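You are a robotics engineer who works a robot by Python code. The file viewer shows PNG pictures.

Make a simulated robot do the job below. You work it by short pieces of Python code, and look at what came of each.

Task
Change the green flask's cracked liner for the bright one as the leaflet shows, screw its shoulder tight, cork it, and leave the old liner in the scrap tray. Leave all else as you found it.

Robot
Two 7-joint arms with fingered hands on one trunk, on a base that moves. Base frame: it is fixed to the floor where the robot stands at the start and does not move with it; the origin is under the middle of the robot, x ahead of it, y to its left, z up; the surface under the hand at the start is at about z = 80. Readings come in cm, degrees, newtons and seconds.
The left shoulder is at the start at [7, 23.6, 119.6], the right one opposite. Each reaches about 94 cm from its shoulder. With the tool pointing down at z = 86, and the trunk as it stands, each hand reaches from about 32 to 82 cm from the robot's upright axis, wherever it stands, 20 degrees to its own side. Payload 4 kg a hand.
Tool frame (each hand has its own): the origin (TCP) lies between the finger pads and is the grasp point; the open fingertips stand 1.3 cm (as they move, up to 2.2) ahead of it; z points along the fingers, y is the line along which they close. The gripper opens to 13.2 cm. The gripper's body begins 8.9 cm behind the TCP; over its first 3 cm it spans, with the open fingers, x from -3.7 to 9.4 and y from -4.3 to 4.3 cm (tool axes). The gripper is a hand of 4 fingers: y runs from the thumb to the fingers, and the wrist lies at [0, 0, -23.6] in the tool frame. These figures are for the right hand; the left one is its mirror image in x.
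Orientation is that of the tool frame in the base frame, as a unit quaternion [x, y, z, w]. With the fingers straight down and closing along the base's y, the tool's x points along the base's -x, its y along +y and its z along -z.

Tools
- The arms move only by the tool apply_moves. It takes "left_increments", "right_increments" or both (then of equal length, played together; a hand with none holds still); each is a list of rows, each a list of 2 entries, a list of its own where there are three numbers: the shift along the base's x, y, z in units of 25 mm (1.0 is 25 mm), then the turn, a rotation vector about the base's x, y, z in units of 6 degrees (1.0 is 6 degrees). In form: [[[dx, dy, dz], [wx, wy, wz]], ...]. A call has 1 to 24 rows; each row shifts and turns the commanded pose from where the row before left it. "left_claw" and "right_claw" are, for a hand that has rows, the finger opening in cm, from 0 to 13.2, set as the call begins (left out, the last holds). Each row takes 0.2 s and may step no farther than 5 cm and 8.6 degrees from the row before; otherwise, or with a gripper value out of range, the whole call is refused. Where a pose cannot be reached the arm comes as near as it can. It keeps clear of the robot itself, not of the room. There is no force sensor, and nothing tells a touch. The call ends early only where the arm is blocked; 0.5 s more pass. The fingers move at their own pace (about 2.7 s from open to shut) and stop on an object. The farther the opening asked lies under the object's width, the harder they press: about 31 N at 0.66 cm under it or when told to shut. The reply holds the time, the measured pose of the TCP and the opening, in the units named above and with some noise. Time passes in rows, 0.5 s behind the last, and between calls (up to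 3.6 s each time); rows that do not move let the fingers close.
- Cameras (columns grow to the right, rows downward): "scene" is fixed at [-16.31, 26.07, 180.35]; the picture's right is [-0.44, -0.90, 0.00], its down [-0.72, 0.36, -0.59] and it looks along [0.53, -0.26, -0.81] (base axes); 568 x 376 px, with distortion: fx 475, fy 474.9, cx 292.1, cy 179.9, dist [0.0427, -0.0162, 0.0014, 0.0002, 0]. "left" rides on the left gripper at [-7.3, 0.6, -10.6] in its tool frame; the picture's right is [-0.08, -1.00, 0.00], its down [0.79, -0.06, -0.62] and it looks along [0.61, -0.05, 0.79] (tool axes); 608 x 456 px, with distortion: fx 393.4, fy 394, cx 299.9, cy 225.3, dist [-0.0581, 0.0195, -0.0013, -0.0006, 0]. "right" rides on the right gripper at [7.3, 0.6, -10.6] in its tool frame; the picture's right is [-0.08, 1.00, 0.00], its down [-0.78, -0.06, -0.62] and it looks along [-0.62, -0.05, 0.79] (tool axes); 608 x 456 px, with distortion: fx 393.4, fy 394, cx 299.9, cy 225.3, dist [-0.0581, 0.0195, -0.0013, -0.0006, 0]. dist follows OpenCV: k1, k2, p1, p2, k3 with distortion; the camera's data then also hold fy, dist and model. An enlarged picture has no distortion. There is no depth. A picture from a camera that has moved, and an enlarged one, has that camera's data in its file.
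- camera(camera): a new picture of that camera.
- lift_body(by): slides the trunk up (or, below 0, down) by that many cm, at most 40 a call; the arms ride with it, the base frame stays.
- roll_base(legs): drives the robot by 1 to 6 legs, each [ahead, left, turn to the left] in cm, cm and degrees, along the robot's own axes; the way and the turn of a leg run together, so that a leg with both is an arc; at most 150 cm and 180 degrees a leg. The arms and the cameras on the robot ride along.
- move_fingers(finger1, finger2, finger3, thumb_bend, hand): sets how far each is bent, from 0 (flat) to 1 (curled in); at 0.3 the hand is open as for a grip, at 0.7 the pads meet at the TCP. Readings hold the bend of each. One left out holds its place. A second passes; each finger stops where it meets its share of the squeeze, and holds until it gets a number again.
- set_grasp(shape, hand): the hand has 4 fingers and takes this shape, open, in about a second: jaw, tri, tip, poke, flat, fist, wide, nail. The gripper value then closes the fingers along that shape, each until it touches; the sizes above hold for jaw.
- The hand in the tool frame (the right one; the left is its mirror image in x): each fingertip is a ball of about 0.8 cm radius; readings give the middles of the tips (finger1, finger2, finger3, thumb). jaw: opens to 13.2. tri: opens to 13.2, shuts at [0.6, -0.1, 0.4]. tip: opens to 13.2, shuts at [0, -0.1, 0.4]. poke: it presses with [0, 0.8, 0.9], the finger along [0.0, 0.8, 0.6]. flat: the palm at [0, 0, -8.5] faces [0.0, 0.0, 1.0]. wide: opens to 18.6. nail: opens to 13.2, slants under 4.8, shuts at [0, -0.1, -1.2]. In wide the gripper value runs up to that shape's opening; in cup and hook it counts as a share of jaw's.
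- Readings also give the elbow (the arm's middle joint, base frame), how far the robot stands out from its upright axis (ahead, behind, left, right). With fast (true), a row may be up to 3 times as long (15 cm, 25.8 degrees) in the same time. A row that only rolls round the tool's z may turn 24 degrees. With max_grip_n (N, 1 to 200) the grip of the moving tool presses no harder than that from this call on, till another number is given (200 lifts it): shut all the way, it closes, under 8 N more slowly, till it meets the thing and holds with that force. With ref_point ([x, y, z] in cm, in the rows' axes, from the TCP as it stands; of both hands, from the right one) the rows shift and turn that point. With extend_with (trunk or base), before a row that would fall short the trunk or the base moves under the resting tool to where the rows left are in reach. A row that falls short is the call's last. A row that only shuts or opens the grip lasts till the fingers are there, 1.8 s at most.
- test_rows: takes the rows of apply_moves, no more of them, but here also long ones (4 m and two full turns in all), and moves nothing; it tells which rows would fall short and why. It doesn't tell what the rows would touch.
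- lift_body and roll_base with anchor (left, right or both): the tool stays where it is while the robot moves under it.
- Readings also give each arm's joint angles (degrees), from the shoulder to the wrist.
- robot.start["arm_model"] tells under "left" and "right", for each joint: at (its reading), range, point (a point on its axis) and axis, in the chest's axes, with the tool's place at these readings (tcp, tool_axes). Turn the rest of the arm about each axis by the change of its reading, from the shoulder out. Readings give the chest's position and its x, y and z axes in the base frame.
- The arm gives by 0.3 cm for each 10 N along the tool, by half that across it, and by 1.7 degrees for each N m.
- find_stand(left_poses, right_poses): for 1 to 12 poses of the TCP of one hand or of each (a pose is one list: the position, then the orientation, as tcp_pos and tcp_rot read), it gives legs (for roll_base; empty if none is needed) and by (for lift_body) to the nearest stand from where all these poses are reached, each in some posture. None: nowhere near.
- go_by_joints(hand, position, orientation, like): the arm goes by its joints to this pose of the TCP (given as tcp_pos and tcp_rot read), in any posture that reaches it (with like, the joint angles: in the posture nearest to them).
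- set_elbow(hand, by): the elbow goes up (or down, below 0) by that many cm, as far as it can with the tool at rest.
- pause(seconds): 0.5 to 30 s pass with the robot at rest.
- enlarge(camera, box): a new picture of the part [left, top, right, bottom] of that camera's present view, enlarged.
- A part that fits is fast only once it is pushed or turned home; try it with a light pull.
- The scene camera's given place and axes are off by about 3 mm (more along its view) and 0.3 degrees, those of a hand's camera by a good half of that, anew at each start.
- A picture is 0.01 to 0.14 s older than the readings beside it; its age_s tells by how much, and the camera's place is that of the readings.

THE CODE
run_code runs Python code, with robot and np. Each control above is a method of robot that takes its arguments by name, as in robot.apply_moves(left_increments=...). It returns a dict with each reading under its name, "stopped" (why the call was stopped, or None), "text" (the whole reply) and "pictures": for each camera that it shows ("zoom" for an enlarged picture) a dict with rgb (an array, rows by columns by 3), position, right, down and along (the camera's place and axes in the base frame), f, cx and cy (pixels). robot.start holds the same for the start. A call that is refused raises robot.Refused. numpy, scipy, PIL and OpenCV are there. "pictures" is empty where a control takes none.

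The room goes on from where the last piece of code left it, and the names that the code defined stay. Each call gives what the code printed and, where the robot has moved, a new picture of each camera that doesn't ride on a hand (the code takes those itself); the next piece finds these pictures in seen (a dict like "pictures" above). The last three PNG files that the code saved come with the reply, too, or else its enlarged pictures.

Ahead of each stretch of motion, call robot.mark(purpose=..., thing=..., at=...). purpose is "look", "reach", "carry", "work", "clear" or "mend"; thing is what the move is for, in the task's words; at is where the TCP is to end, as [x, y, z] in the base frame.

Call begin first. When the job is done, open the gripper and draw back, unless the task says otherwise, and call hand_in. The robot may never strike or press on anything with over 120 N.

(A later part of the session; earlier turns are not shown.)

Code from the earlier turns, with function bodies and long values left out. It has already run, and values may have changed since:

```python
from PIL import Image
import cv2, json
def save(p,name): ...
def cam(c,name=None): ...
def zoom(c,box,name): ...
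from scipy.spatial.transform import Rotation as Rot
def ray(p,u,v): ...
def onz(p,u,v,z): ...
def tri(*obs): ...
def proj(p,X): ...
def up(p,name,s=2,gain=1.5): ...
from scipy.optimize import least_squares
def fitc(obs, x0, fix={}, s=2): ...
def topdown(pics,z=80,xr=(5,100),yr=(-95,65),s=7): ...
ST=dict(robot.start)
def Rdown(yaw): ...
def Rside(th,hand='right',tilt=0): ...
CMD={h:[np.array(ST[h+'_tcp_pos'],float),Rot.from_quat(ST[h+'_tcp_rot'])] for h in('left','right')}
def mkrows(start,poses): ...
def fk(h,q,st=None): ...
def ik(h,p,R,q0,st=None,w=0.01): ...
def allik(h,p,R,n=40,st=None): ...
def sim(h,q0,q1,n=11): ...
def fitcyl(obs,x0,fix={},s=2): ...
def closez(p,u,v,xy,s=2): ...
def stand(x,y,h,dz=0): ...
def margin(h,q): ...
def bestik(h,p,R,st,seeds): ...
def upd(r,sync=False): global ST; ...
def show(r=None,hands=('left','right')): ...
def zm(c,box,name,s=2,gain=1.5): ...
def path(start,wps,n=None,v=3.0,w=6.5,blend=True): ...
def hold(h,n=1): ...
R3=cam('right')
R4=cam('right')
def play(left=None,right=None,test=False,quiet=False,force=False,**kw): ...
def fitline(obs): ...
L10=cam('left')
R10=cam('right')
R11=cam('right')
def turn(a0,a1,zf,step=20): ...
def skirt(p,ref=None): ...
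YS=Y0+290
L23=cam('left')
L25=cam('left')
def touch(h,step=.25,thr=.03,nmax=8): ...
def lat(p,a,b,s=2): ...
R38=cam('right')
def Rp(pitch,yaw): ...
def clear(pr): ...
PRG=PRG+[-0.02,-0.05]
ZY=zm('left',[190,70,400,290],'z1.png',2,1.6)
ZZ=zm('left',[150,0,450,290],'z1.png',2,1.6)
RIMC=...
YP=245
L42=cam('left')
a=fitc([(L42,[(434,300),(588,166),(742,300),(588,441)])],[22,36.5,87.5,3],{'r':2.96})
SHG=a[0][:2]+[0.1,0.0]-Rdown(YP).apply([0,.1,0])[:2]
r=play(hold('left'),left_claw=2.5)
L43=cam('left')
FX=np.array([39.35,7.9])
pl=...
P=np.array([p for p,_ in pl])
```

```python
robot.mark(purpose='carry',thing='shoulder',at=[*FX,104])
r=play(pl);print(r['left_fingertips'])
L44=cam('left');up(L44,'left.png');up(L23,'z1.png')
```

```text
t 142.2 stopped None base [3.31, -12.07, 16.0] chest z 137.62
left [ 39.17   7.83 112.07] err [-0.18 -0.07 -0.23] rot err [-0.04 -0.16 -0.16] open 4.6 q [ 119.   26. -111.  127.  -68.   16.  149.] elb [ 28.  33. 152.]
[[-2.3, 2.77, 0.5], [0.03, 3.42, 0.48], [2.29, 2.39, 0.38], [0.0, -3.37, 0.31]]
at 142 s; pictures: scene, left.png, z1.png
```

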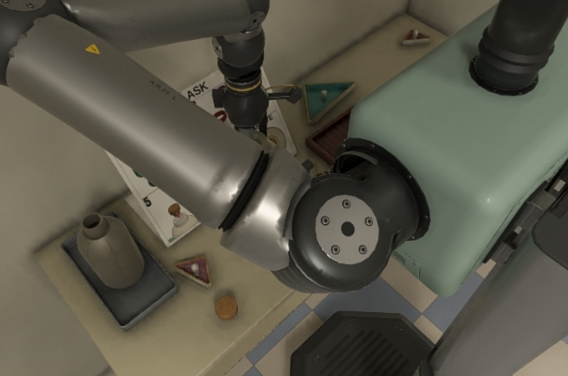

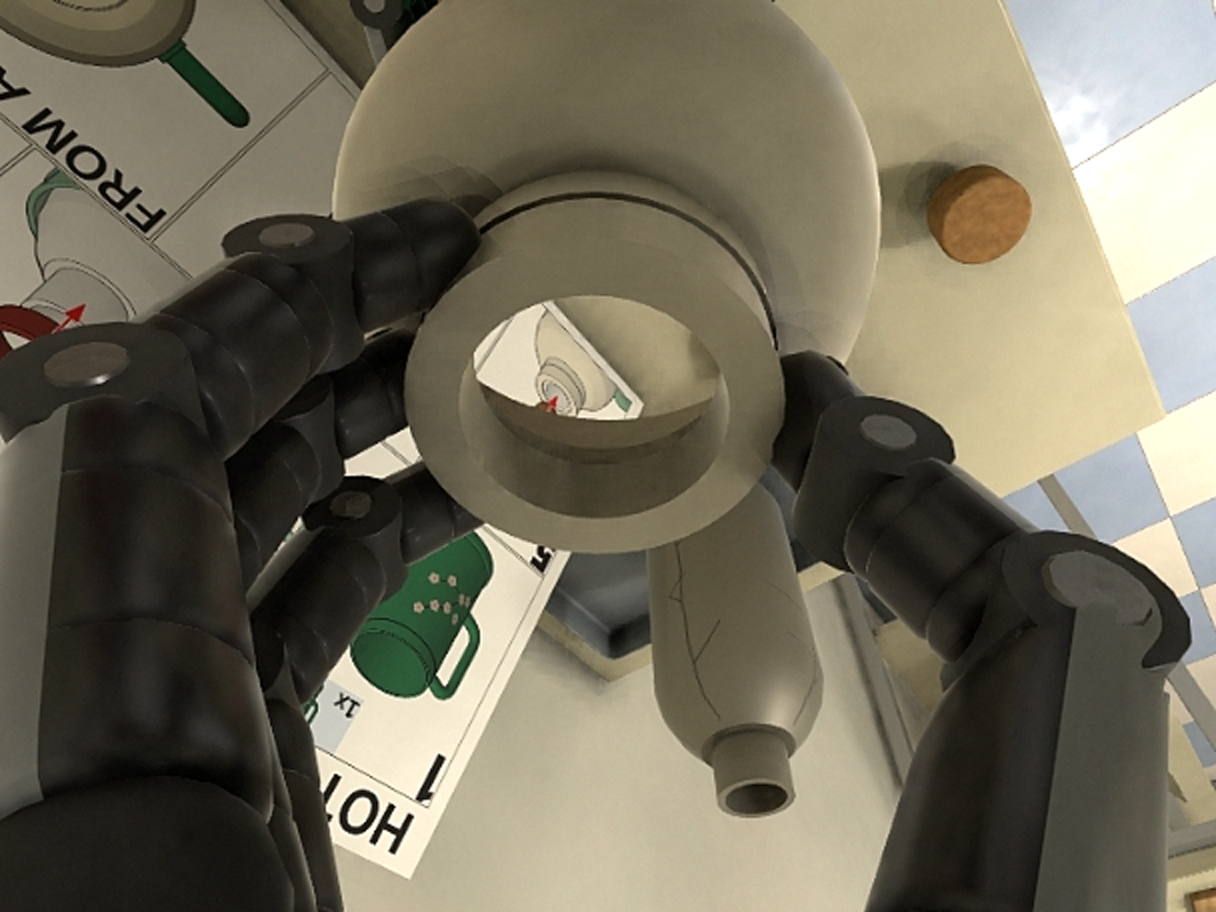

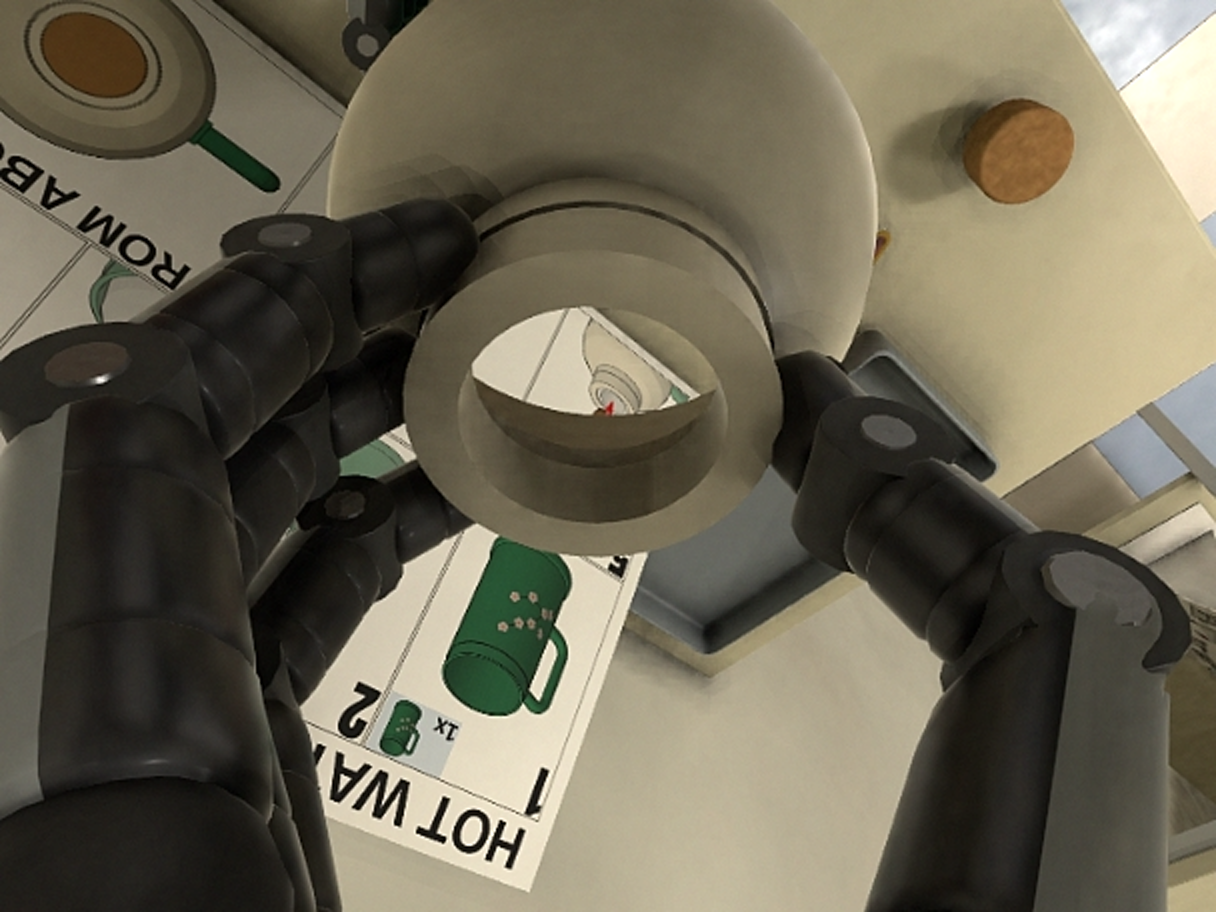

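```python
def fitsh(p,circ,x0,free_r=False):
    def res(q):
        R=Rot.from_rotvec([q[3],q[4],0]);n=R.apply([0,0,1]);o=[]
        for r_,dz,pts in circ:
            c=q[:3]+n*dz
            for u,v in pts:
                O,d=ray(p,(u+.5)/2-.5,(v+.5)/2-.5);X=O+d*((c-O)@n)/(d@n);o.append(np.linalg.norm(X-c)-r_)
        return o
    r=least_squares(res,np.r_[x0,0,0]);return r.x,np.round(r.fun,2)
def model(top,hole,sil,far,rf=5.5): return [(2.96,0,top),(2.1,0,hole),(5.79,-5.55,sil),(rf,-7.55,far)]
A44=([(405,393),(595,243),(785,393),(595,554)],[(459,405),(595,295),(730,405),(595,518)],[(333,200),(350,110),(438,2),(772,2),(850,95),(881,210),(850,355)],[(480,385),(600,420),(712,398)])
A23=([(404,400),(595,251),(784,400),(595,557)],[(458,412),(595,306),(729,410),(595,522)],[(328,190),(350,100),(432,2),(765,2),(845,90),(877,205),(845,355)],[(475,378),(600,416),(715,392)])
for p,A in((L23,A23),(L44,A44)):
    x,f=fitsh(p,model(*A),[39.2,7.7,112.7]);print(x[:3],np.degrees(x[3:]),f)
```

```text
[ 39.17   7.6  112.84] [-0.17  2.51] [-0.01 -0.    0.01  0.02  0.01  0.03  0.03 -0.01 -0.02  0.03  0.04 -0.02
 -0.05 -0.1   0.14 -0.01 -0.03 -0.03]
[ 39.39   7.73 112.78] [0.63 1.86] [-0.01 -0.05 -0.01  0.    0.01  0.05  0.01 -0.02 -0.04  0.03  0.02  0.02
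 -0.05 -0.07  0.15  0.05 -0.04 -0.06]
at 142 s; pictures: none, as the robot has not moved
```

```python
Image.fromarray(np.clip(cv2.resize(np.asarray(L25['rgb']).astype(np.uint8),None,fx=2,fy=2,interpolation=cv2.INTER_CUBIC)*1.6,0,255).astype(np.uint8)).save('z1.png')
up(L43,'z2.png',2,2.0)
```

```text
at 142 s; pictures: z1.png, z2.png
```

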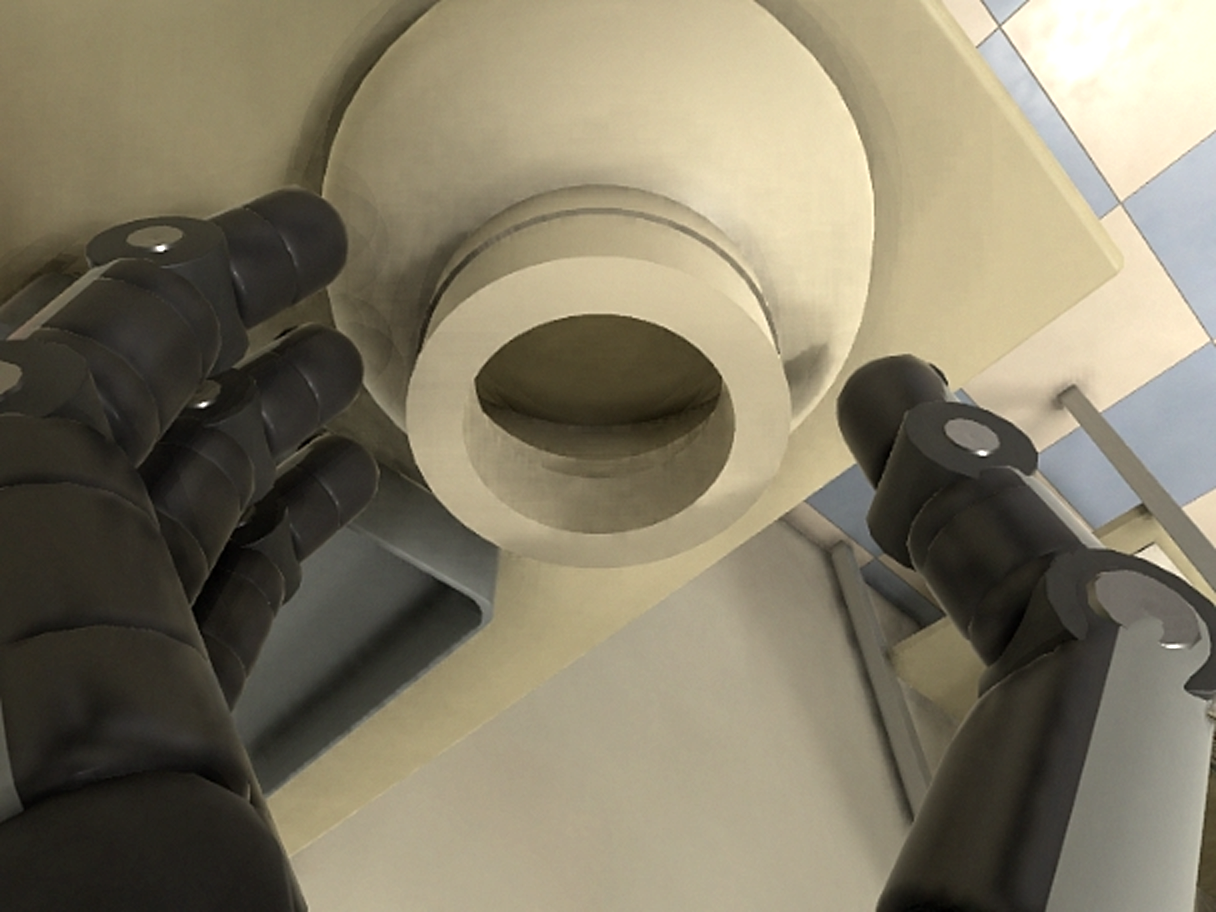

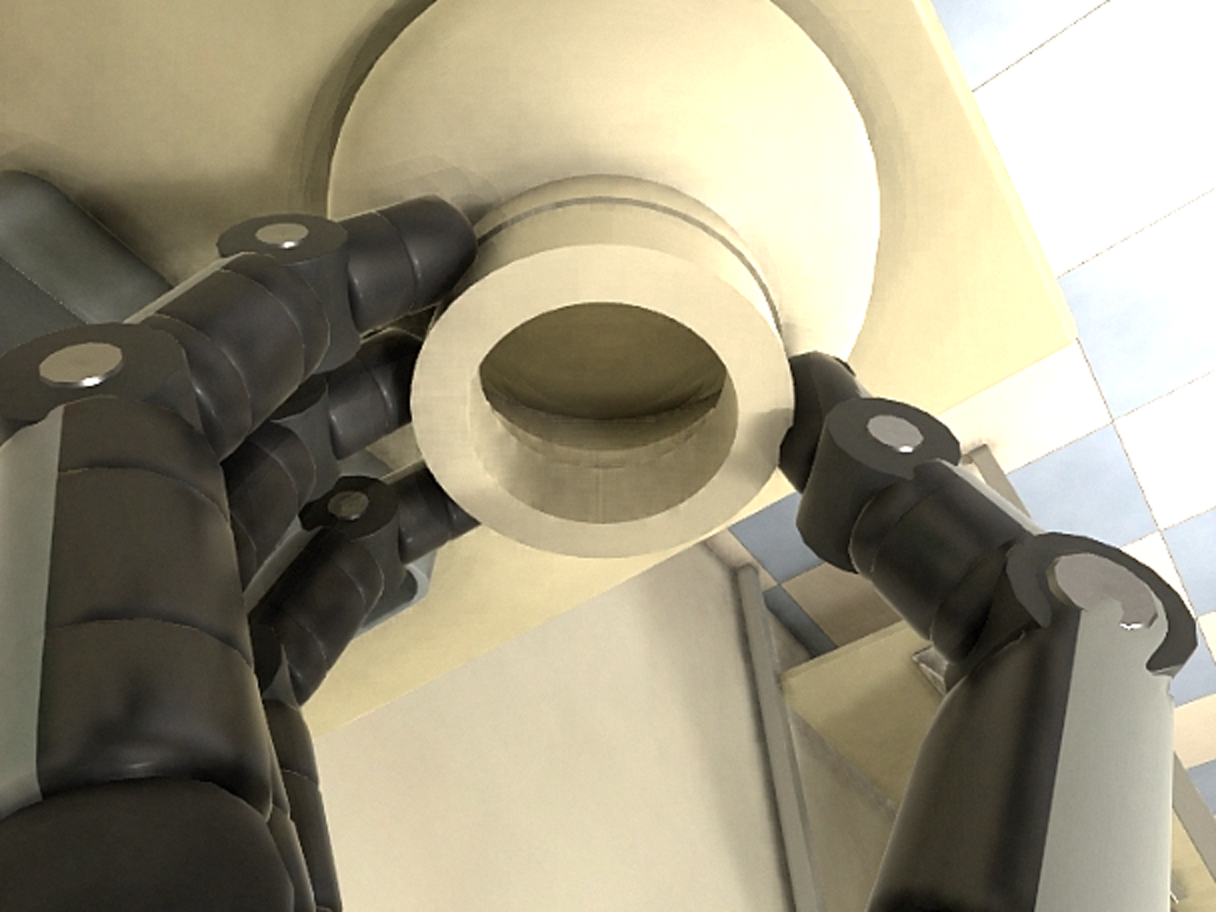

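```python
A25=([(407,410),(598,256),(790,410),(598,568)],[(462,422),(598,313),(735,422),(598,534)],[(324,180),(348,98),(434,2),(762,2),(842,95),(875,215),(846,365)],[(485,398),(600,424),(715,398)])
A43=([(411,398),(602,244),(794,398),(602,557)],[(468,410),(602,302),(738,410),(602,523)],[(329,190),(352,98),(435,2),(772,2),(848,95),(880,210),(848,360)],[(490,385),(603,418),(720,392)])
res={}
for nm,p,A,z in(('25',L25,A25,87.5),('43',L43,A43,87.5),('23',L23,A23,112.7),('44',L44,A44,112.7)):
    x0=np.r_[np.array(p['position'])[:2]+7.3*np.array(p['along'])[:2]/np.linalg.norm(p['along'][:2]),z]
    x,f=fitsh(p,model(*A),x0);v=np.array(p['along'][:2]);v/=np.linalg.norm(v);t=np.degrees(x[3:]);res[nm]=x
    print(nm,x[:3],t,'about view',round(t@v,2),'about cross',round(t@[-v[1],v[0]],2))
```

```text
25 [21.9  36.46 87.6 ] [-0.35  0.93] about view 0.62 about cross 0.77
43 [21.79 36.67 87.58] [-0.45  1.28] about view 1.04 about cross 0.88
23 [ 39.17   7.6  112.84] [-0.17  2.51] about view 2.08 about cross 1.41
44 [ 39.39   7.73 112.78] [0.63 1.86] about view 1.96 about cross 0.08
at 142 s; pictures: none, as the robot has not moved
```

```python
v=np.array(L44['along'][:2]);v/=np.linalg.norm(v);c=np.array([-v[1],v[0]])
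tilt=1.25*v-0.7*c;print(tilt)
RS=Rot.from_rotvec(np.radians([-tilt[0],-tilt[1],0]))*Rdown(YP)
PS=CMD['left'][0][:2]+[-0.05,0.18]
r=play(path(CMD['left'],[([*PS,109.5],RS),([*PS,104.9],RS)],v=1.8));print(r['left_fingertips'])
L45=cam('left');R45=cam('right');ZA1=zm('left',[150,0,450,290],'z1.png',2,1.8)
```

```text
[1.1  0.92]
t 144.1 stopped None base [3.31, -12.07, 16.0] chest z 137.57
left [ 39.1    7.95 104.62] err [-0.2  -0.13 -0.28] rot err [-0.13 -0.14 -0.26] open 4.6 q [ 111.   25. -116.  126.  -64.    4.  147.] elb [ 30.  33. 148.]
[[-2.3, 2.77, 0.5], [0.03, 3.42, 0.48], [2.29, 2.39, 0.38], [0.0, -3.37, 0.31]]
at 144 s; pictures: scene, left.png, right.png, z1.png
```

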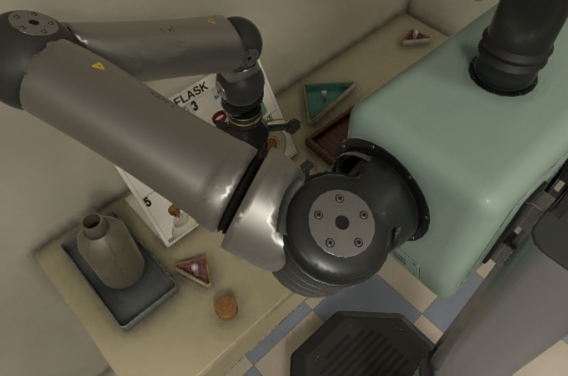

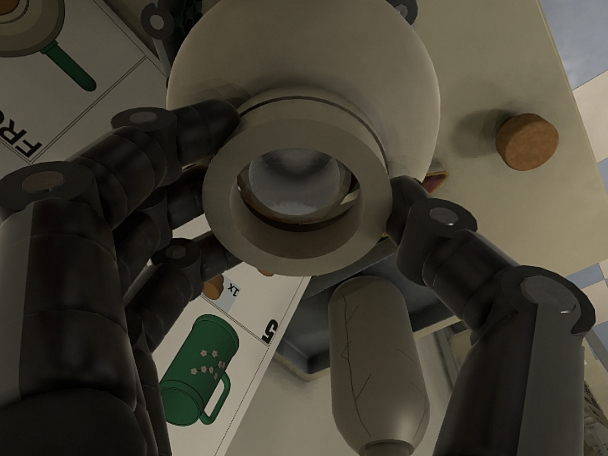

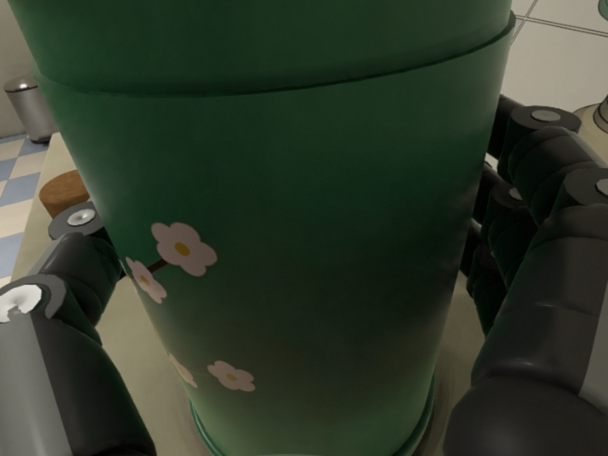

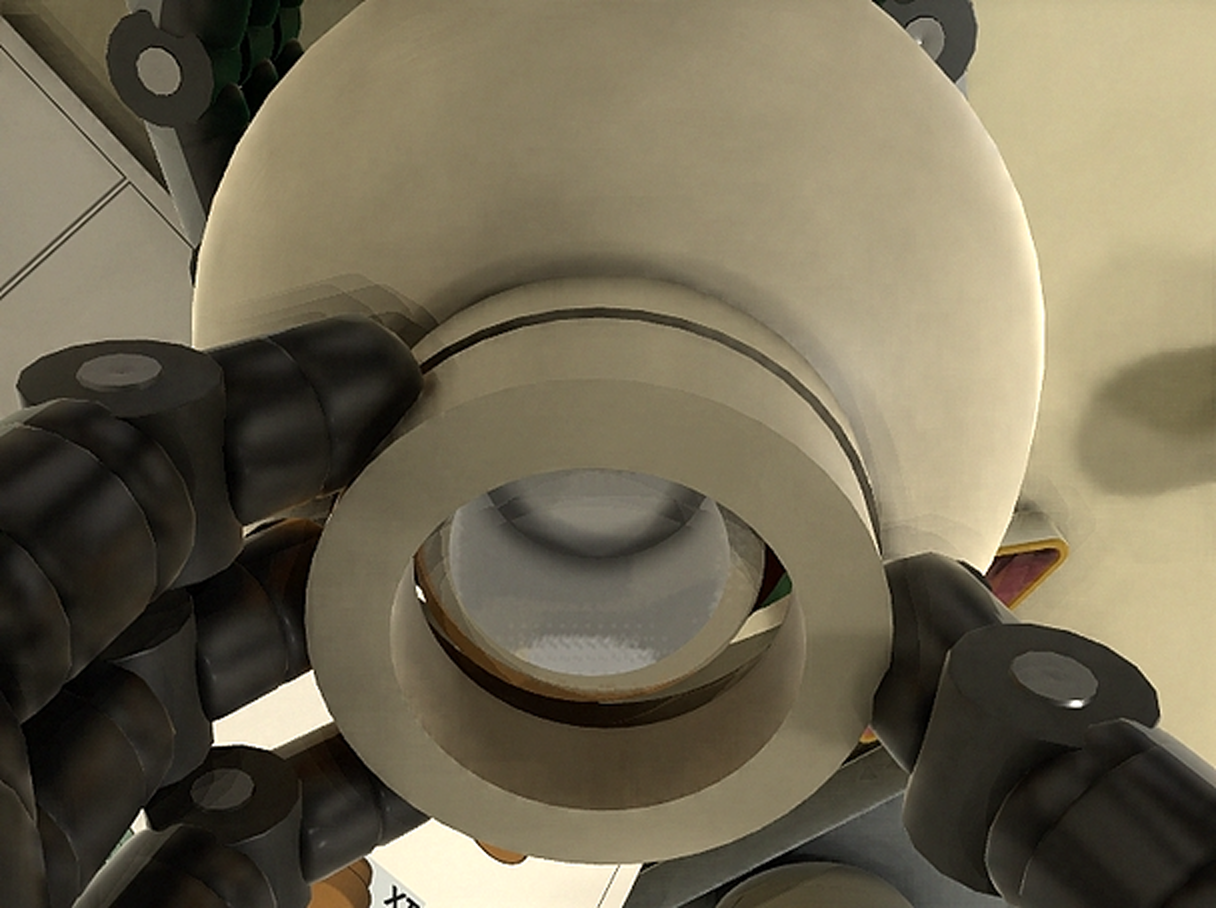

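```python
print('neck in',fitc([(ZA1,[(450,550),(480,632),(590,677),(690,635),(730,550),(462,503),(718,505)])],[39.3,7.8,103.4,1.6],{'z':103.42}))
print('neck out',fitc([(ZA1,[(415,555),(440,630),(520,685),(595,702),(690,675),(745,612),(765,545)])],[39.3,7.8,103.4,2],{'z':103.42}))
t=fitc([(ZA1,[(305,620),(598,379),(893,620),(598,862)])],[39.3,7.8,105.3,2.96],{'r':2.96});print('top',t)
print('hole top',fitc([(ZA1,[(390,640),(598,468),(806,640),(598,809)])],[39.3,7.8,105.3,2.1],{'r':2.1}))
print('hole bot',fitc([(ZA1,[(413,570),(450,660),(520,710),(600,728),(700,705),(770,650),(792,590)])],[39.3,7.8,103.9,2.1],{'r':2.1}))
print('skirt',fitc([(ZA1,[(192,320),(215,195),(275,85),(360,2),(875,2),(965,95),(1025,210),(1046,340),(1030,480),(990,570)])],[39.3,7.8,99.7,5.8],{'z':t[0][2]-5.55}))
print('ref skirt/top',fitc([(L25,A25[2])],[22,36.5,82,5.8],{'z':87.5-5.55})[0],fitc([(L25,A25[0])],[22,36.5,87.5,2.96],{'r':2.96})[0])
show(ST,['right']);print(ST['right_fingertips'])
```

```text
neck in (array([ 39.43,   8.13, 103.42,   1.61]), np.float64(0.028))
neck out (array([ 39.44,   8.11, 103.42,   2.  ]), np.float64(0.026))
top (array([ 39.26,   8.14, 105.34,   2.96]), np.float64(0.015))
hole top (array([ 39.25,   8.12, 105.39,   2.1 ]), np.float64(0.007))
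hole bot (array([ 39.2 ,   8.03, 104.04,   2.1 ]), np.float64(0.013))
skirt (array([39.2 ,  8.23, 99.79,  5.89]), np.float64(0.056))
ref skirt/top [21.95 36.59 81.95  5.93] [21.91 36.52 87.51  2.96]
t 144.1 stopped None base [3.31, -12.07, 16.0] chest z 137.57
right [39.23  7.59 90.48] err [-0.08  0.24 -0.02] rot err [ 0.    0.11 -0.04] open 9.99 q [  36.   33. -109.   89.   38.   20.  134.] elb [ 38. -44. 112.]
[[2.27, 5.76, 0.47], [0.07, 5.79, 0.48], [-2.35, 5.8, 0.5], [0.02, -6.11, 0.4]]
at 144 s; pictures: none, as the robot has not moved
```

```python
PS=PS+[0.17,-0.07]
r=play([(np.r_[PS,z],RS) for z in (104.85,104.6,104.3,104.05,103.85)]);show(r,['right']);print(r['left_fingertips'])
L46=cam('left');R46=cam('right');ZA2=zm('left',[150,0,450,290],'z1.png',2,1.8)
```

```text
t 145.3 stopped None base [3.31, -12.08, 16.0] chest z 137.51
left [ 39.33   7.83 103.94] err [-0.14 -0.18  0.09] rot err [-0.13 -0.14 -0.32] open 4.6 q [ 110.   24. -117.  126.  -64.    3.  146.] elb [ 30.  33. 147.]
t 145.3 stopped None base [3.31, -12.08, 16.0] chest z 137.51
right [39.25  7.58 90.48] err [-0.06  0.23 -0.02] rot err [-0.06 -0.05 -0.1 ] open 9.99 q [  36.   33. -109.   89.   38.   20.  134.] elb [ 38. -43. 112.]
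[[-2.3, 2.69, 0.55], [0.03, 3.42, 0.48], [2.29, 2.39, 0.38], [0.0, -3.37, 0.31]]
at 145 s; pictures: scene, left.png, right.png, z1.png
```

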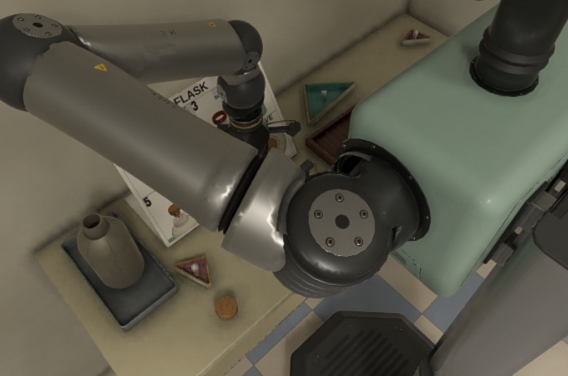

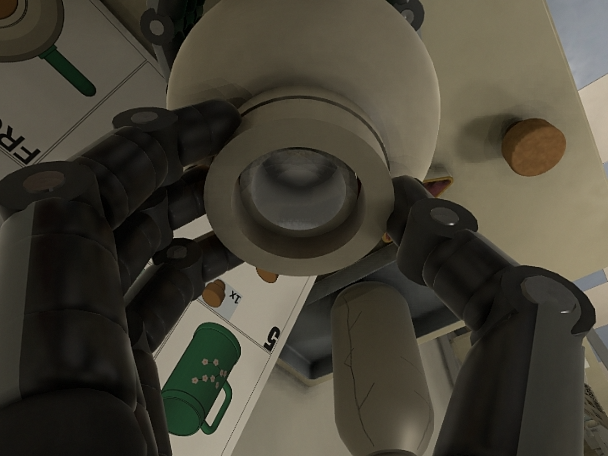

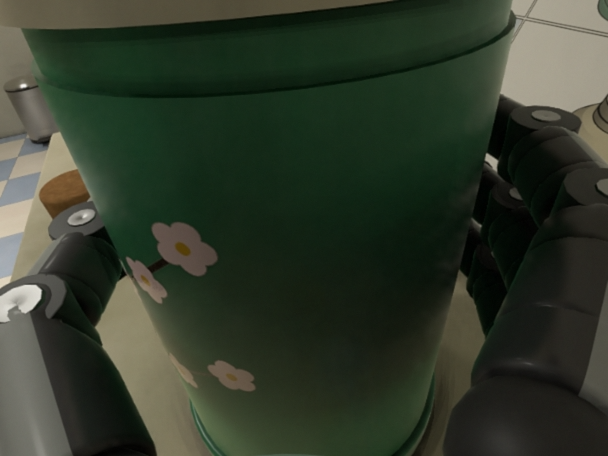

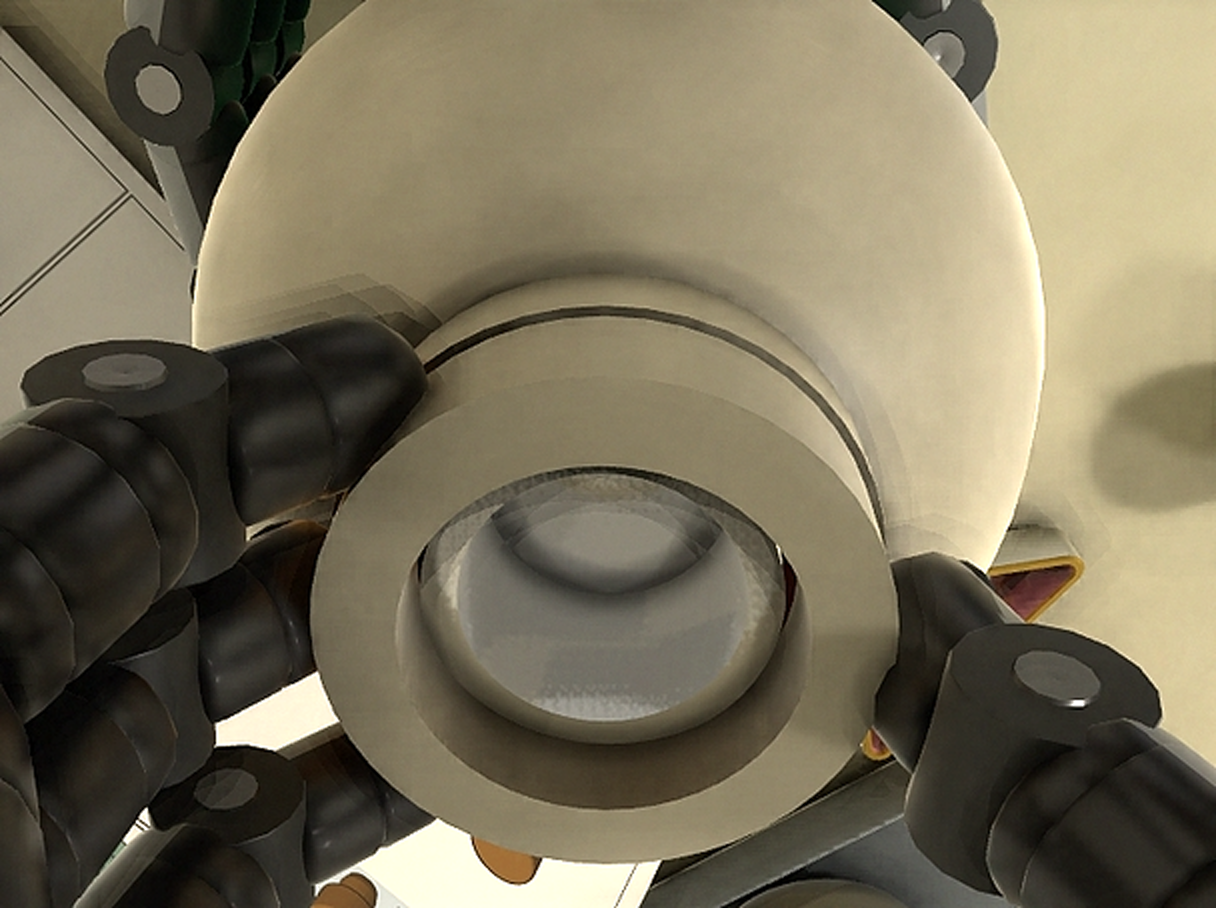

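```python
def gap(p):
    im=np.asarray(p['rgb']).astype(float);o=[]
    for u in (150,200,300,400):
        col=im[:200,u-3:u+4,0].mean(1);th=(col[0:3].mean()+col[150:170].mean())/2;i=np.argmax(col<th);o.append(round(i-1+(th-col[i-1])/(col[i]-col[i-1]),1))
    fl=(im[200:290,140:240,0]>im[200:290,140:240,2]*2.5)&(im[200:290,140:240,0]>80);yy,xx=np.nonzero(fl[:,25:])
    return [float(x) for x in o],'flower',np.round([xx.mean()+165,yy.mean()+200],1)
print('tight ref',gap(R10));print(gap(R46))
def screw(a0,a1,zf,R0,c,step=16):
    n=int(np.ceil(abs(a1-a0)/step))+1;sp=np.ones(n);sp[0]=sp[-1]=.5
    A=a0+(a1-a0)*np.cumsum(sp)/sp.sum()
    return [(np.r_[c,zf(a)],Rot.from_euler('z',-a,degrees=True)*R0) for a in A]
robot.mark(purpose='work',thing='shoulder',at=[*PS,103.5])
r=play(screw(0,140,lambda a:103.85-a/360*.4,RS,PS));show(r,['right']);print(r['left_fingertips'])
L47=cam('left');R47=cam('right');print(gap(R47))
```

```text
tight ref ([101.9, 101.6, 93.9, 78.7], 'flower', array([187.5, 242.5]))
([24.6, 20.9, 11.5, -4.5], 'flower', array([181.1, 248.1]))
t 147.8 stopped None base [3.31, -12.07, 16.0] chest z 137.57
left [ 39.29   7.67 103.94] err [-0.18 -0.34  0.25] rot err [-0.53  0.11 -0.04] open 4.57 q [ 118.   17. -128.  124.  -52.    9.    9.] elb [ 31.  29. 152.]
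t 147.8 stopped None base [3.31, -12.07, 16.0] chest z 137.57
right [39.3   7.61 90.6 ] err [-0.01  0.26  0.1 ] rot err [ 0.12  0.11 -0.16] open 9.99 q [  36.   33. -109.   89.   38.   20.  134.] elb [ 37. -43. 112.]
[[-2.3, 2.69, 0.55], [0.03, 3.42, 0.48], [2.29, 2.39, 0.38], [0.0, -3.37, 0.31]]
([36.6, 33.4, 23.5, 10.8], 'flower', array([182.2, 247.1]))
at 148 s; pictures: scene, left.png, right.png
```

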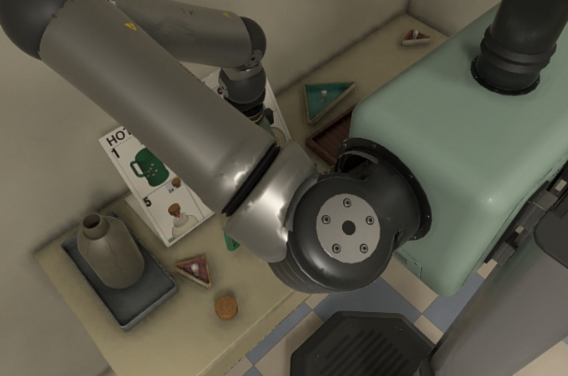

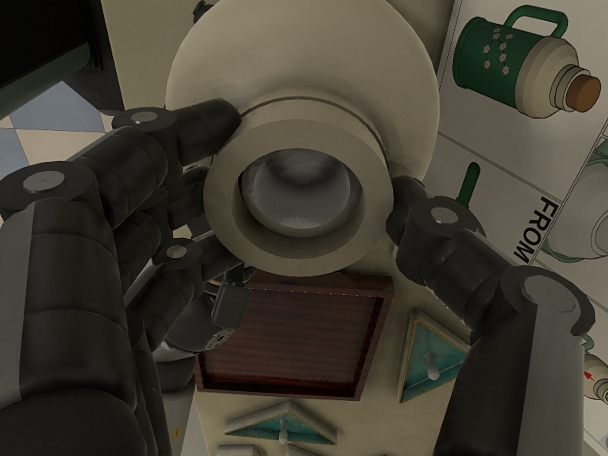

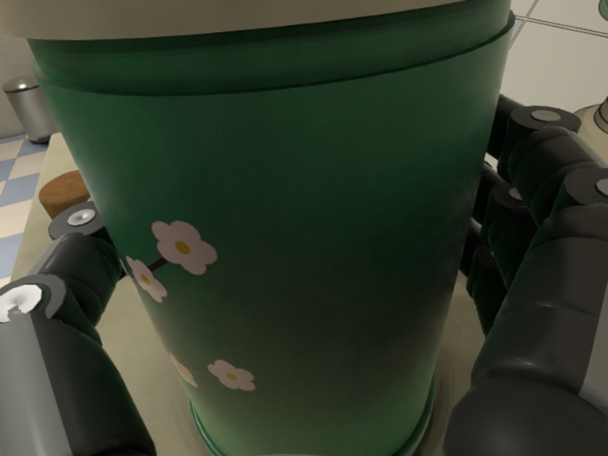

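```python
PS=PS+[-0.03,-0.12]
r=play(screw(140,305,lambda a:103.95-a/360*.4,RS,PS,step=18));show(r,['right'])
R48=cam('right');print(gap(R48))
assert gap(R48)[0][1]>42
r=play(hold('left'),left_claw=8.0,quiet=True);assert r['left_opening']>7
YT=255;z1=103.7
n=16;sp=np.ones(n);sp[0]=sp[-1]=.5;A=-60+(YT+60)*np.cumsum(sp)/sp.sum()
# level the hand in a small first row, then wind back
back=[(np.r_[PS,z1],Rdown(-57))]+[(np.r_[PS,z1],Rdown(a)) for a in A]
r=play(back,quiet=True)
r=play(hold('left'),left_claw=2.5);print(r['left_fingertips'])
r=play(screw(0,315,lambda a:z1-.05-a/360*.4,Rdown(YT),PS,step=18));show(r,['right']);print(r['left_fingertips'])
L49=cam('left');R49=cam('right');print(gap(R49))
```

```text
t 150.5 stopped None base [3.31, -12.07, 16.0] chest z 137.44
left [ 39.17   7.77 103.58] err [-0.27 -0.12 -0.03] rot err [ 0.16  0.08 -0.26] open 4.56 q [ 122.   15. -132.  126.  -47.    6. -154.] elb [ 30.  28. 154.]
t 150.5 stopped None base [3.31, -12.07, 16.0] chest z 137.44
right [39.32  7.61 90.43] err [ 0.01  0.26 -0.07] rot err [ 0.12  0.11 -0.16] open 9.99 q [  36.   33. -109.   89.   38.   20.  135.] elb [ 38. -43. 112.]
([55.5, 52.8, 43.4, 30.0], 'flower', array([183.7, 249. ]))
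t 157.5 stopped None base [3.31, -12.07, 16.0] chest z 137.56
left [ 39.15   7.83 103.55] err [-0.29 -0.06 -0.15] rot err [-0.   -0.   -0.11] open 4.83 q [ 102.   25. -109.  124.  -72.    2.  155.] elb [ 31.  33. 143.]
[[-2.35, 2.95, 0.55], [0.01, 3.6, 0.59], [2.33, 2.65, 0.4], [-0.06, -3.53, 0.32]]
t 161.7 stopped None base [3.32, -12.07, 16.0] chest z 137.54
left [ 39.27   7.88 103.19] err [-0.17 -0.01 -0.11] rot err [ 0.26 -0.02 -0.26] open 4.75 q [ 119.   16. -130.  125.  -50.    7. -155.] elb [ 31.  28. 152.]
t 161.7 stopped None base [3.32, -12.07, 16.0] chest z 137.54
right [39.3   7.57 90.52] err [-0.01  0.22  0.02] rot err [ 0.06  0.17 -0.21] open 10.03 q [  36.   33. -109.   89.   38.   20.  134.] elb [ 37. -43. 112.]
[[-2.35, 2.95, 0.55], [0.01, 3.6, 0.59], [2.39, 2.49, 0.5], [-0.06, -3.53, 0.32]]
code84:7: RuntimeWarning: Mean of empty slice.
  return [float(x) for x in o],'flower',np.round([xx.mean()+165,yy.mean()+200],1)
numpy/_core/_methods.py:144: RuntimeWarning: invalid value encountered in scalar divide
  ret = ret.dtype.type(ret / rcount)
([81.2, 79.4, 70.7, 56.5], 'flower', array([nan, nan]))
at 162 s; pictures: scene, left.png, right.png
```

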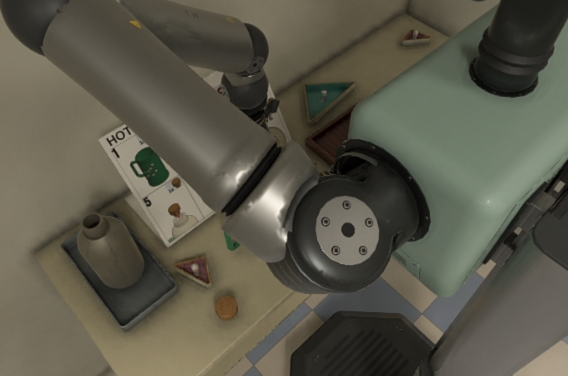

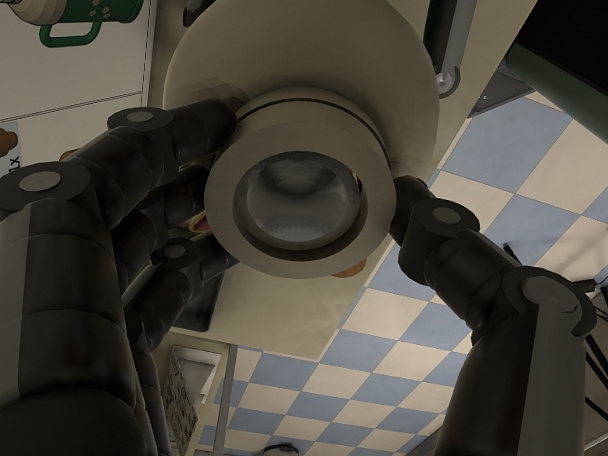

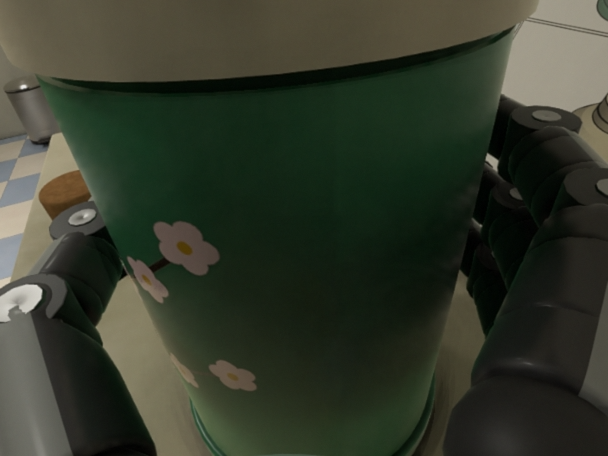

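```python
r=play(hold('left'),left_claw=8.0,quiet=True);assert r['left_opening']>7
YT=266;z1=103.35
n=16;sp=np.ones(n);sp[0]=sp[-1]=.5;A=-60+(YT+60)*np.cumsum(sp)/sp.sum()
r=play([(np.r_[PS,z1],Rdown(a)) for a in A],quiet=True)
r=play(hold('left'),left_claw=2.5);print(r['left_fingertips'])
r=play(screw(0,270,lambda a:z1-.05-a/360*.4,Rdown(YT),PS,step=18));show(r,['right']);print(r['left_fingertips'])
L50=cam('left');R50=cam('right');print(gap(R50)[0])
```

```text
t 168.8 stopped None base [3.31, -12.07, 16.0] chest z 137.54
left [ 39.23   7.93 103.29] err [-0.21  0.04 -0.06] rot err [ 0.25  0.23 -0.46] open 4.74 q [ 102.   25. -110.  123.  -72.    2.  166.] elb [ 31.  33. 143.]
[[-2.3, 2.9, 0.52], [0.06, 3.52, 0.53], [2.26, 2.25, 0.29], [0.03, -3.47, 0.27]]
t 172.4 stopped None base [3.31, -12.07, 16.0] chest z 137.71
left [ 38.95   7.81 103.  ] err [-0.49 -0.08  0.  ] rot err [-0.22  0.12  0.45] open 4.66 q [ 118.   17. -130.  125.  -50.    6.  -99.] elb [ 31.  29. 152.]
t 172.4 stopped None base [3.31, -12.07, 16.0] chest z 137.71
right [39.31  7.57 90.56] err [-0.    0.22  0.06] rot err [ 0.01  0.23 -0.62] open 10.02 q [  36.   33. -109.   89.   38.   20.  135.] elb [ 38. -43. 112.]
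[[-2.23, 2.77, 0.55], [0.06, 3.52, 0.53], [2.3, 2.21, 0.4], [0.03, -3.47, 0.27]]
[101.2, 100.5, 92.7, 77.6]
at 172 s; pictures: scene, left.png, right.png
```

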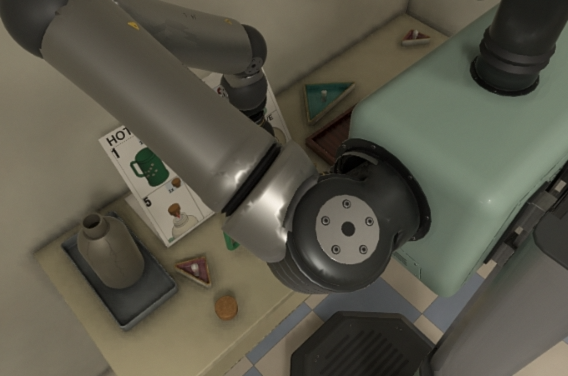

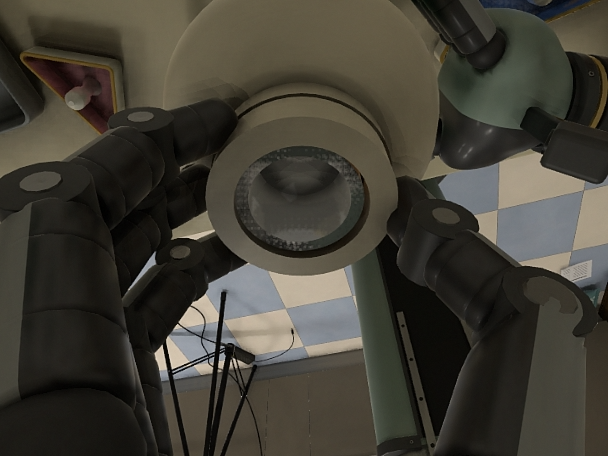

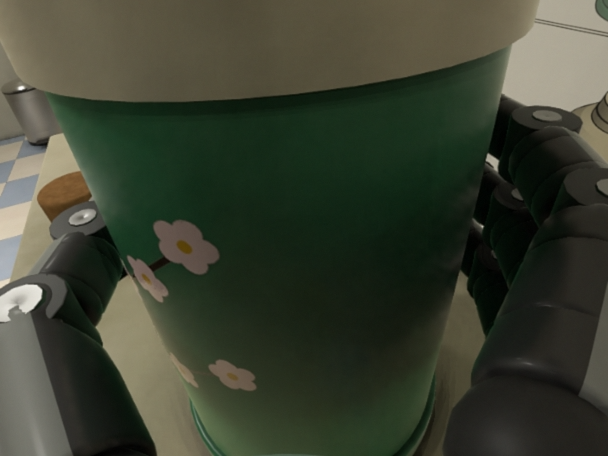

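```python
def flower(p):
    im=np.asarray(p['rgb']).astype(float)[200:290,165:240];m=(im[...,0]>im[...,2]*2.5)&(im[...,0]>im[...,1]*1.05)&(im[...,0]>40);yy,xx=np.nonzero(m)
    return np.round([xx.mean()+165,yy.mean()+200],1)
def gap2(p):
    im=np.asarray(p['rgb']).astype(float);o=[]
    for u in (200,300):
        col=im[:200,u-3:u+4,0].mean(1);th=(col[60:70].mean()+col[150:170].mean())/2;i=np.argmax(col<th);o.append(i-1+(th-col[i-1])/(col[i]-col[i-1]))
    f=flower(p);return np.round(o,1),f,'skirt-to-flower',round(f[1]-o[0],1)
print('ref',gap2(R10),gap2(R4));print('now',gap2(R50))
PS=PS+[-0.15,0]
a=270
def tq(r): return [round(float(np.degrees((Rot.from_quat(r[h+'_tcp_rot'])*CMD[h][1].inv()).as_rotvec())[2]),2) for h in('left','right')]
for a1 in (290,305,320,335):
    r=play(screw(a,a1,lambda a:z1-.05-a/360*.4,Rdown(YT),PS,step=8),quiet=True);a=a1
    R51=cam('right');t=tq(r);print(a,t,gap2(R51),r['left_fingertips'],r['left_joint angles'][6])
    if t[0]>1.3 or abs(flower(R51)[0]-flower(R50)[0])>8:break
show();L51=cam('left')
```

```text
ref (array([101.6,  94. ]), array([187.5, 242.5]), 'skirt-to-flower', np.float64(140.9)) (array([101.5,  93.7]), array([186.8, 242.2]), 'skirt-to-flower', np.float64(140.7))
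now (array([100.5,  92.7]), array([183.9, 246.7]), 'skirt-to-flower', np.float64(146.2))
290 [1.16, -1.25] (array([104.8,  97.2]), array([183.4, 248.3]), 'skirt-to-flower', np.float64(143.5)) [[-2.28, 2.94, 0.53], [0.06, 3.39, 0.47], [2.34, 2.01, 0.38], [0.03, -3.47, 0.27]] -118.2
305 [1.08, -1.36] (array([105.8,  99.2]), array([186.4, 248.6]), 'skirt-to-flower', np.float64(142.8)) [[-2.3, 3.11, 0.49], [-0.08, 3.28, 0.54], [2.32, 1.42, 0.23], [0.07, -3.28, 0.31]] -133.1
320 [1.79, -1.88] (array([110. , 103.7]), array([185.6, 250.5]), 'skirt-to-flower', np.float64(140.5)) [[-2.25, 3.19, 0.54], [-0.03, 3.15, 0.5], [2.21, 1.23, 0.11], [0.07, -3.28, 0.31]] -147.1
t 176.0 stopped None base [3.31, -12.07, 16.0] chest z 137.6
left [ 38.93   8.25 103.11] err [-0.36  0.36  0.17] rot err [ 0.61 -0.31  1.79] open 4.46 q [ 119.   16. -130.  125.  -50.    6. -147.] elb [ 31.  29. 152.]
right [39.51  7.49 90.6 ] err [0.2  0.14 0.1 ] rot err [ 0.13  0.34 -1.88] open 10.01 q [  35.   33. -109.   90.   39.   19.  134.] elb [ 37. -43. 112.]
at 176 s; pictures: scene, right.png, left.png
```

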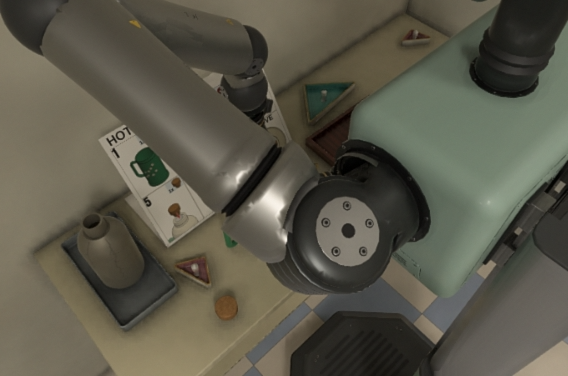

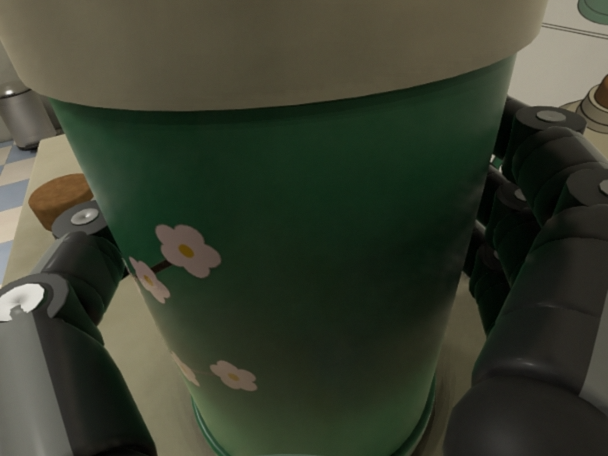

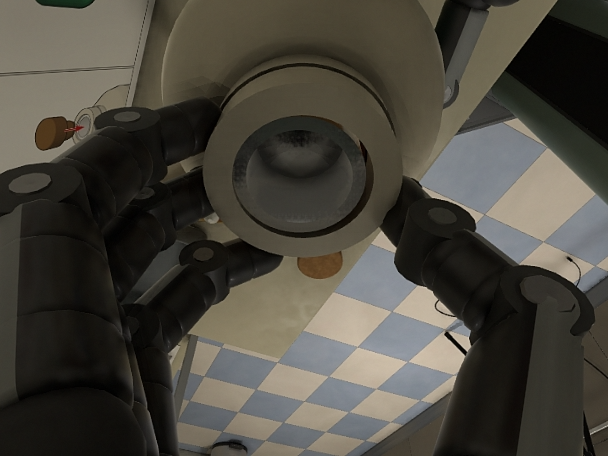

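```python
r=play(hold('left'),left_claw=8.6);show(r,['right']);assert r['left_opening']>7
R52=cam('right');L52=cam('left');print('now',gap2(R52),'ref',gap2(R10),gap2(R3))
def flower2(p):
    im=np.asarray(p['rgb']).astype(float)[345:400,215:260];m=(im[...,0]>im[...,2]*2.2)&(im[...,0]>im[...,1]*1.05)&(im[...,0]>40);yy,xx=np.nonzero(m)
    return np.array([xx.mean()+215,yy.mean()+345]) if len(xx) else None
def heights(p,sil):
    c=fitcyl([(p,sil)],[39.3,7.6,5.41],{'r':5.41},s=1)[0][:2]
    def hit(u,v,R):
        o,d=ray(p,u,v);w=o[:2]-c;A=d[:2]@d[:2];B=w@d[:2];t=(-B-np.sqrt(B*B-A*(w@w-R*R)))/A;return o+t*d
    g=gap2(p);F=hit(*g[1],5.41);S=[hit(u,v,5.75)[2] for u,v in zip((200,300),g[0])]
    return c,F,np.array(S)-F[2]
def silh(p):
    im=np.asarray(p['rgb']).astype(float);o=[]
    for v,u0,u1,sg in((130,40,110,1),(165,60,120,1),(75,470,545,-1),(90,470,540,-1)):
        g=(im[v-1:v+2,u0:u1,1]-im[v-1:v+2,u0:u1,0]).mean(0)/(im[v-1:v+2,u0:u1,1].mean(0)+5)
        idx=np.nonzero(g>.12)[0];o.append((u0+(idx[0]-.5 if sg>0 else idx[-1]+.5),v))
    return o
for nm,p in(('R3',R3),('R4',R4),('R10',R10),('R11',R11),('R50',R50),('R51',R51),('R52',R52)): print(nm,silh(p),heights(p,silh(p)))
Image.fromarray(np.clip(np.vstack([np.hstack([L10['rgb'],L52['rgb']]),np.hstack([R10['rgb'],R52['rgb']])])*1.6,0,255).astype(np.uint8)).save('z1.png')
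```

```text
t 177.7 stopped None base [3.32, -12.08, 16.0] chest z 137.45
left [ 39.05   7.92 102.78] err [-0.24  0.03 -0.16] rot err [ 0.1  -0.05 -0.16] open 8.58 q [ 119.   16. -130.  125.  -50.    6. -149.] elb [ 31.  29. 152.]
t 177.7 stopped None base [3.32, -12.08, 16.0] chest z 137.45
right [39.34  7.43 90.54] err [0.03 0.08 0.04] rot err [ 0.    0.   -0.16] open 10.01 q [  36.   33. -109.   89.   38.   20.  134.] elb [ 38. -44. 112.]
now (array([104. ,  96.7]), array([187.3, 248.3]), 'skirt-to-flower', np.float64(144.3)) ref (array([101.6,  94. ]), array([187.5, 242.5]), 'skirt-to-flower', np.float64(140.9)) (array([99.6, 92.1]), array([187.9, 240.4]), 'skirt-to-flower', np.float64(140.8))
R3 [(np.float64(74.5), 130), (np.float64(92.5), 165), (np.float64(496.5), 75), (np.float64(500.5), 90)] (array([39.15,  7.71]), array([36.83,  2.82, 92.97]), array([3., 3.]))
R4 [(np.float64(71.5), 130), (np.float64(88.5), 165), (np.float64(493.5), 75), (np.float64(493.5), 90)] (array([39.04,  7.73]), array([36.76,  2.83, 92.98]), array([3.02, 3.01]))
R10 [(np.float64(71.5), 130), (np.float64(89.5), 165), (np.float64(493.5), 75), (np.float64(494.5), 90)] (array([39.13,  7.77]), array([36.87,  2.86, 92.98]), array([3.03, 3.02]))
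R11 [(np.float64(71.5), 130), (np.float64(90.5), 165), (np.float64(496.5), 75), (np.float64(495.5), 90)] (array([39.13,  7.82]), array([36.88,  2.9 , 93.07]), array([3.09, 3.08]))
R50 [(np.float64(62.5), 130), (np.float64(79.5), 165), (np.float64(491.5), 75), (np.float64(490.5), 90)] (array([39.,  8.]), array([36.78,  3.07, 92.96]), array([3.04, 3.02]))
R51 [(np.float64(63.5), 130), (np.float64(81.5), 165), (np.float64(496.5), 75), (np.float64(497.5), 90)] (array([39.36,  7.65]), array([36.97,  2.79, 93.01]), array([2.97, 2.94]))
R52 [(np.float64(64.5), 130), (np.float64(82.5), 165), (np.float64(496.5), 75), (np.float64(495.5), 90)] (array([39.08,  7.65]), array([36.89,  2.7 , 92.97]), array([3.03, 3.02]))
at 178 s; pictures: scene, right.png, left.png, z1.png
```

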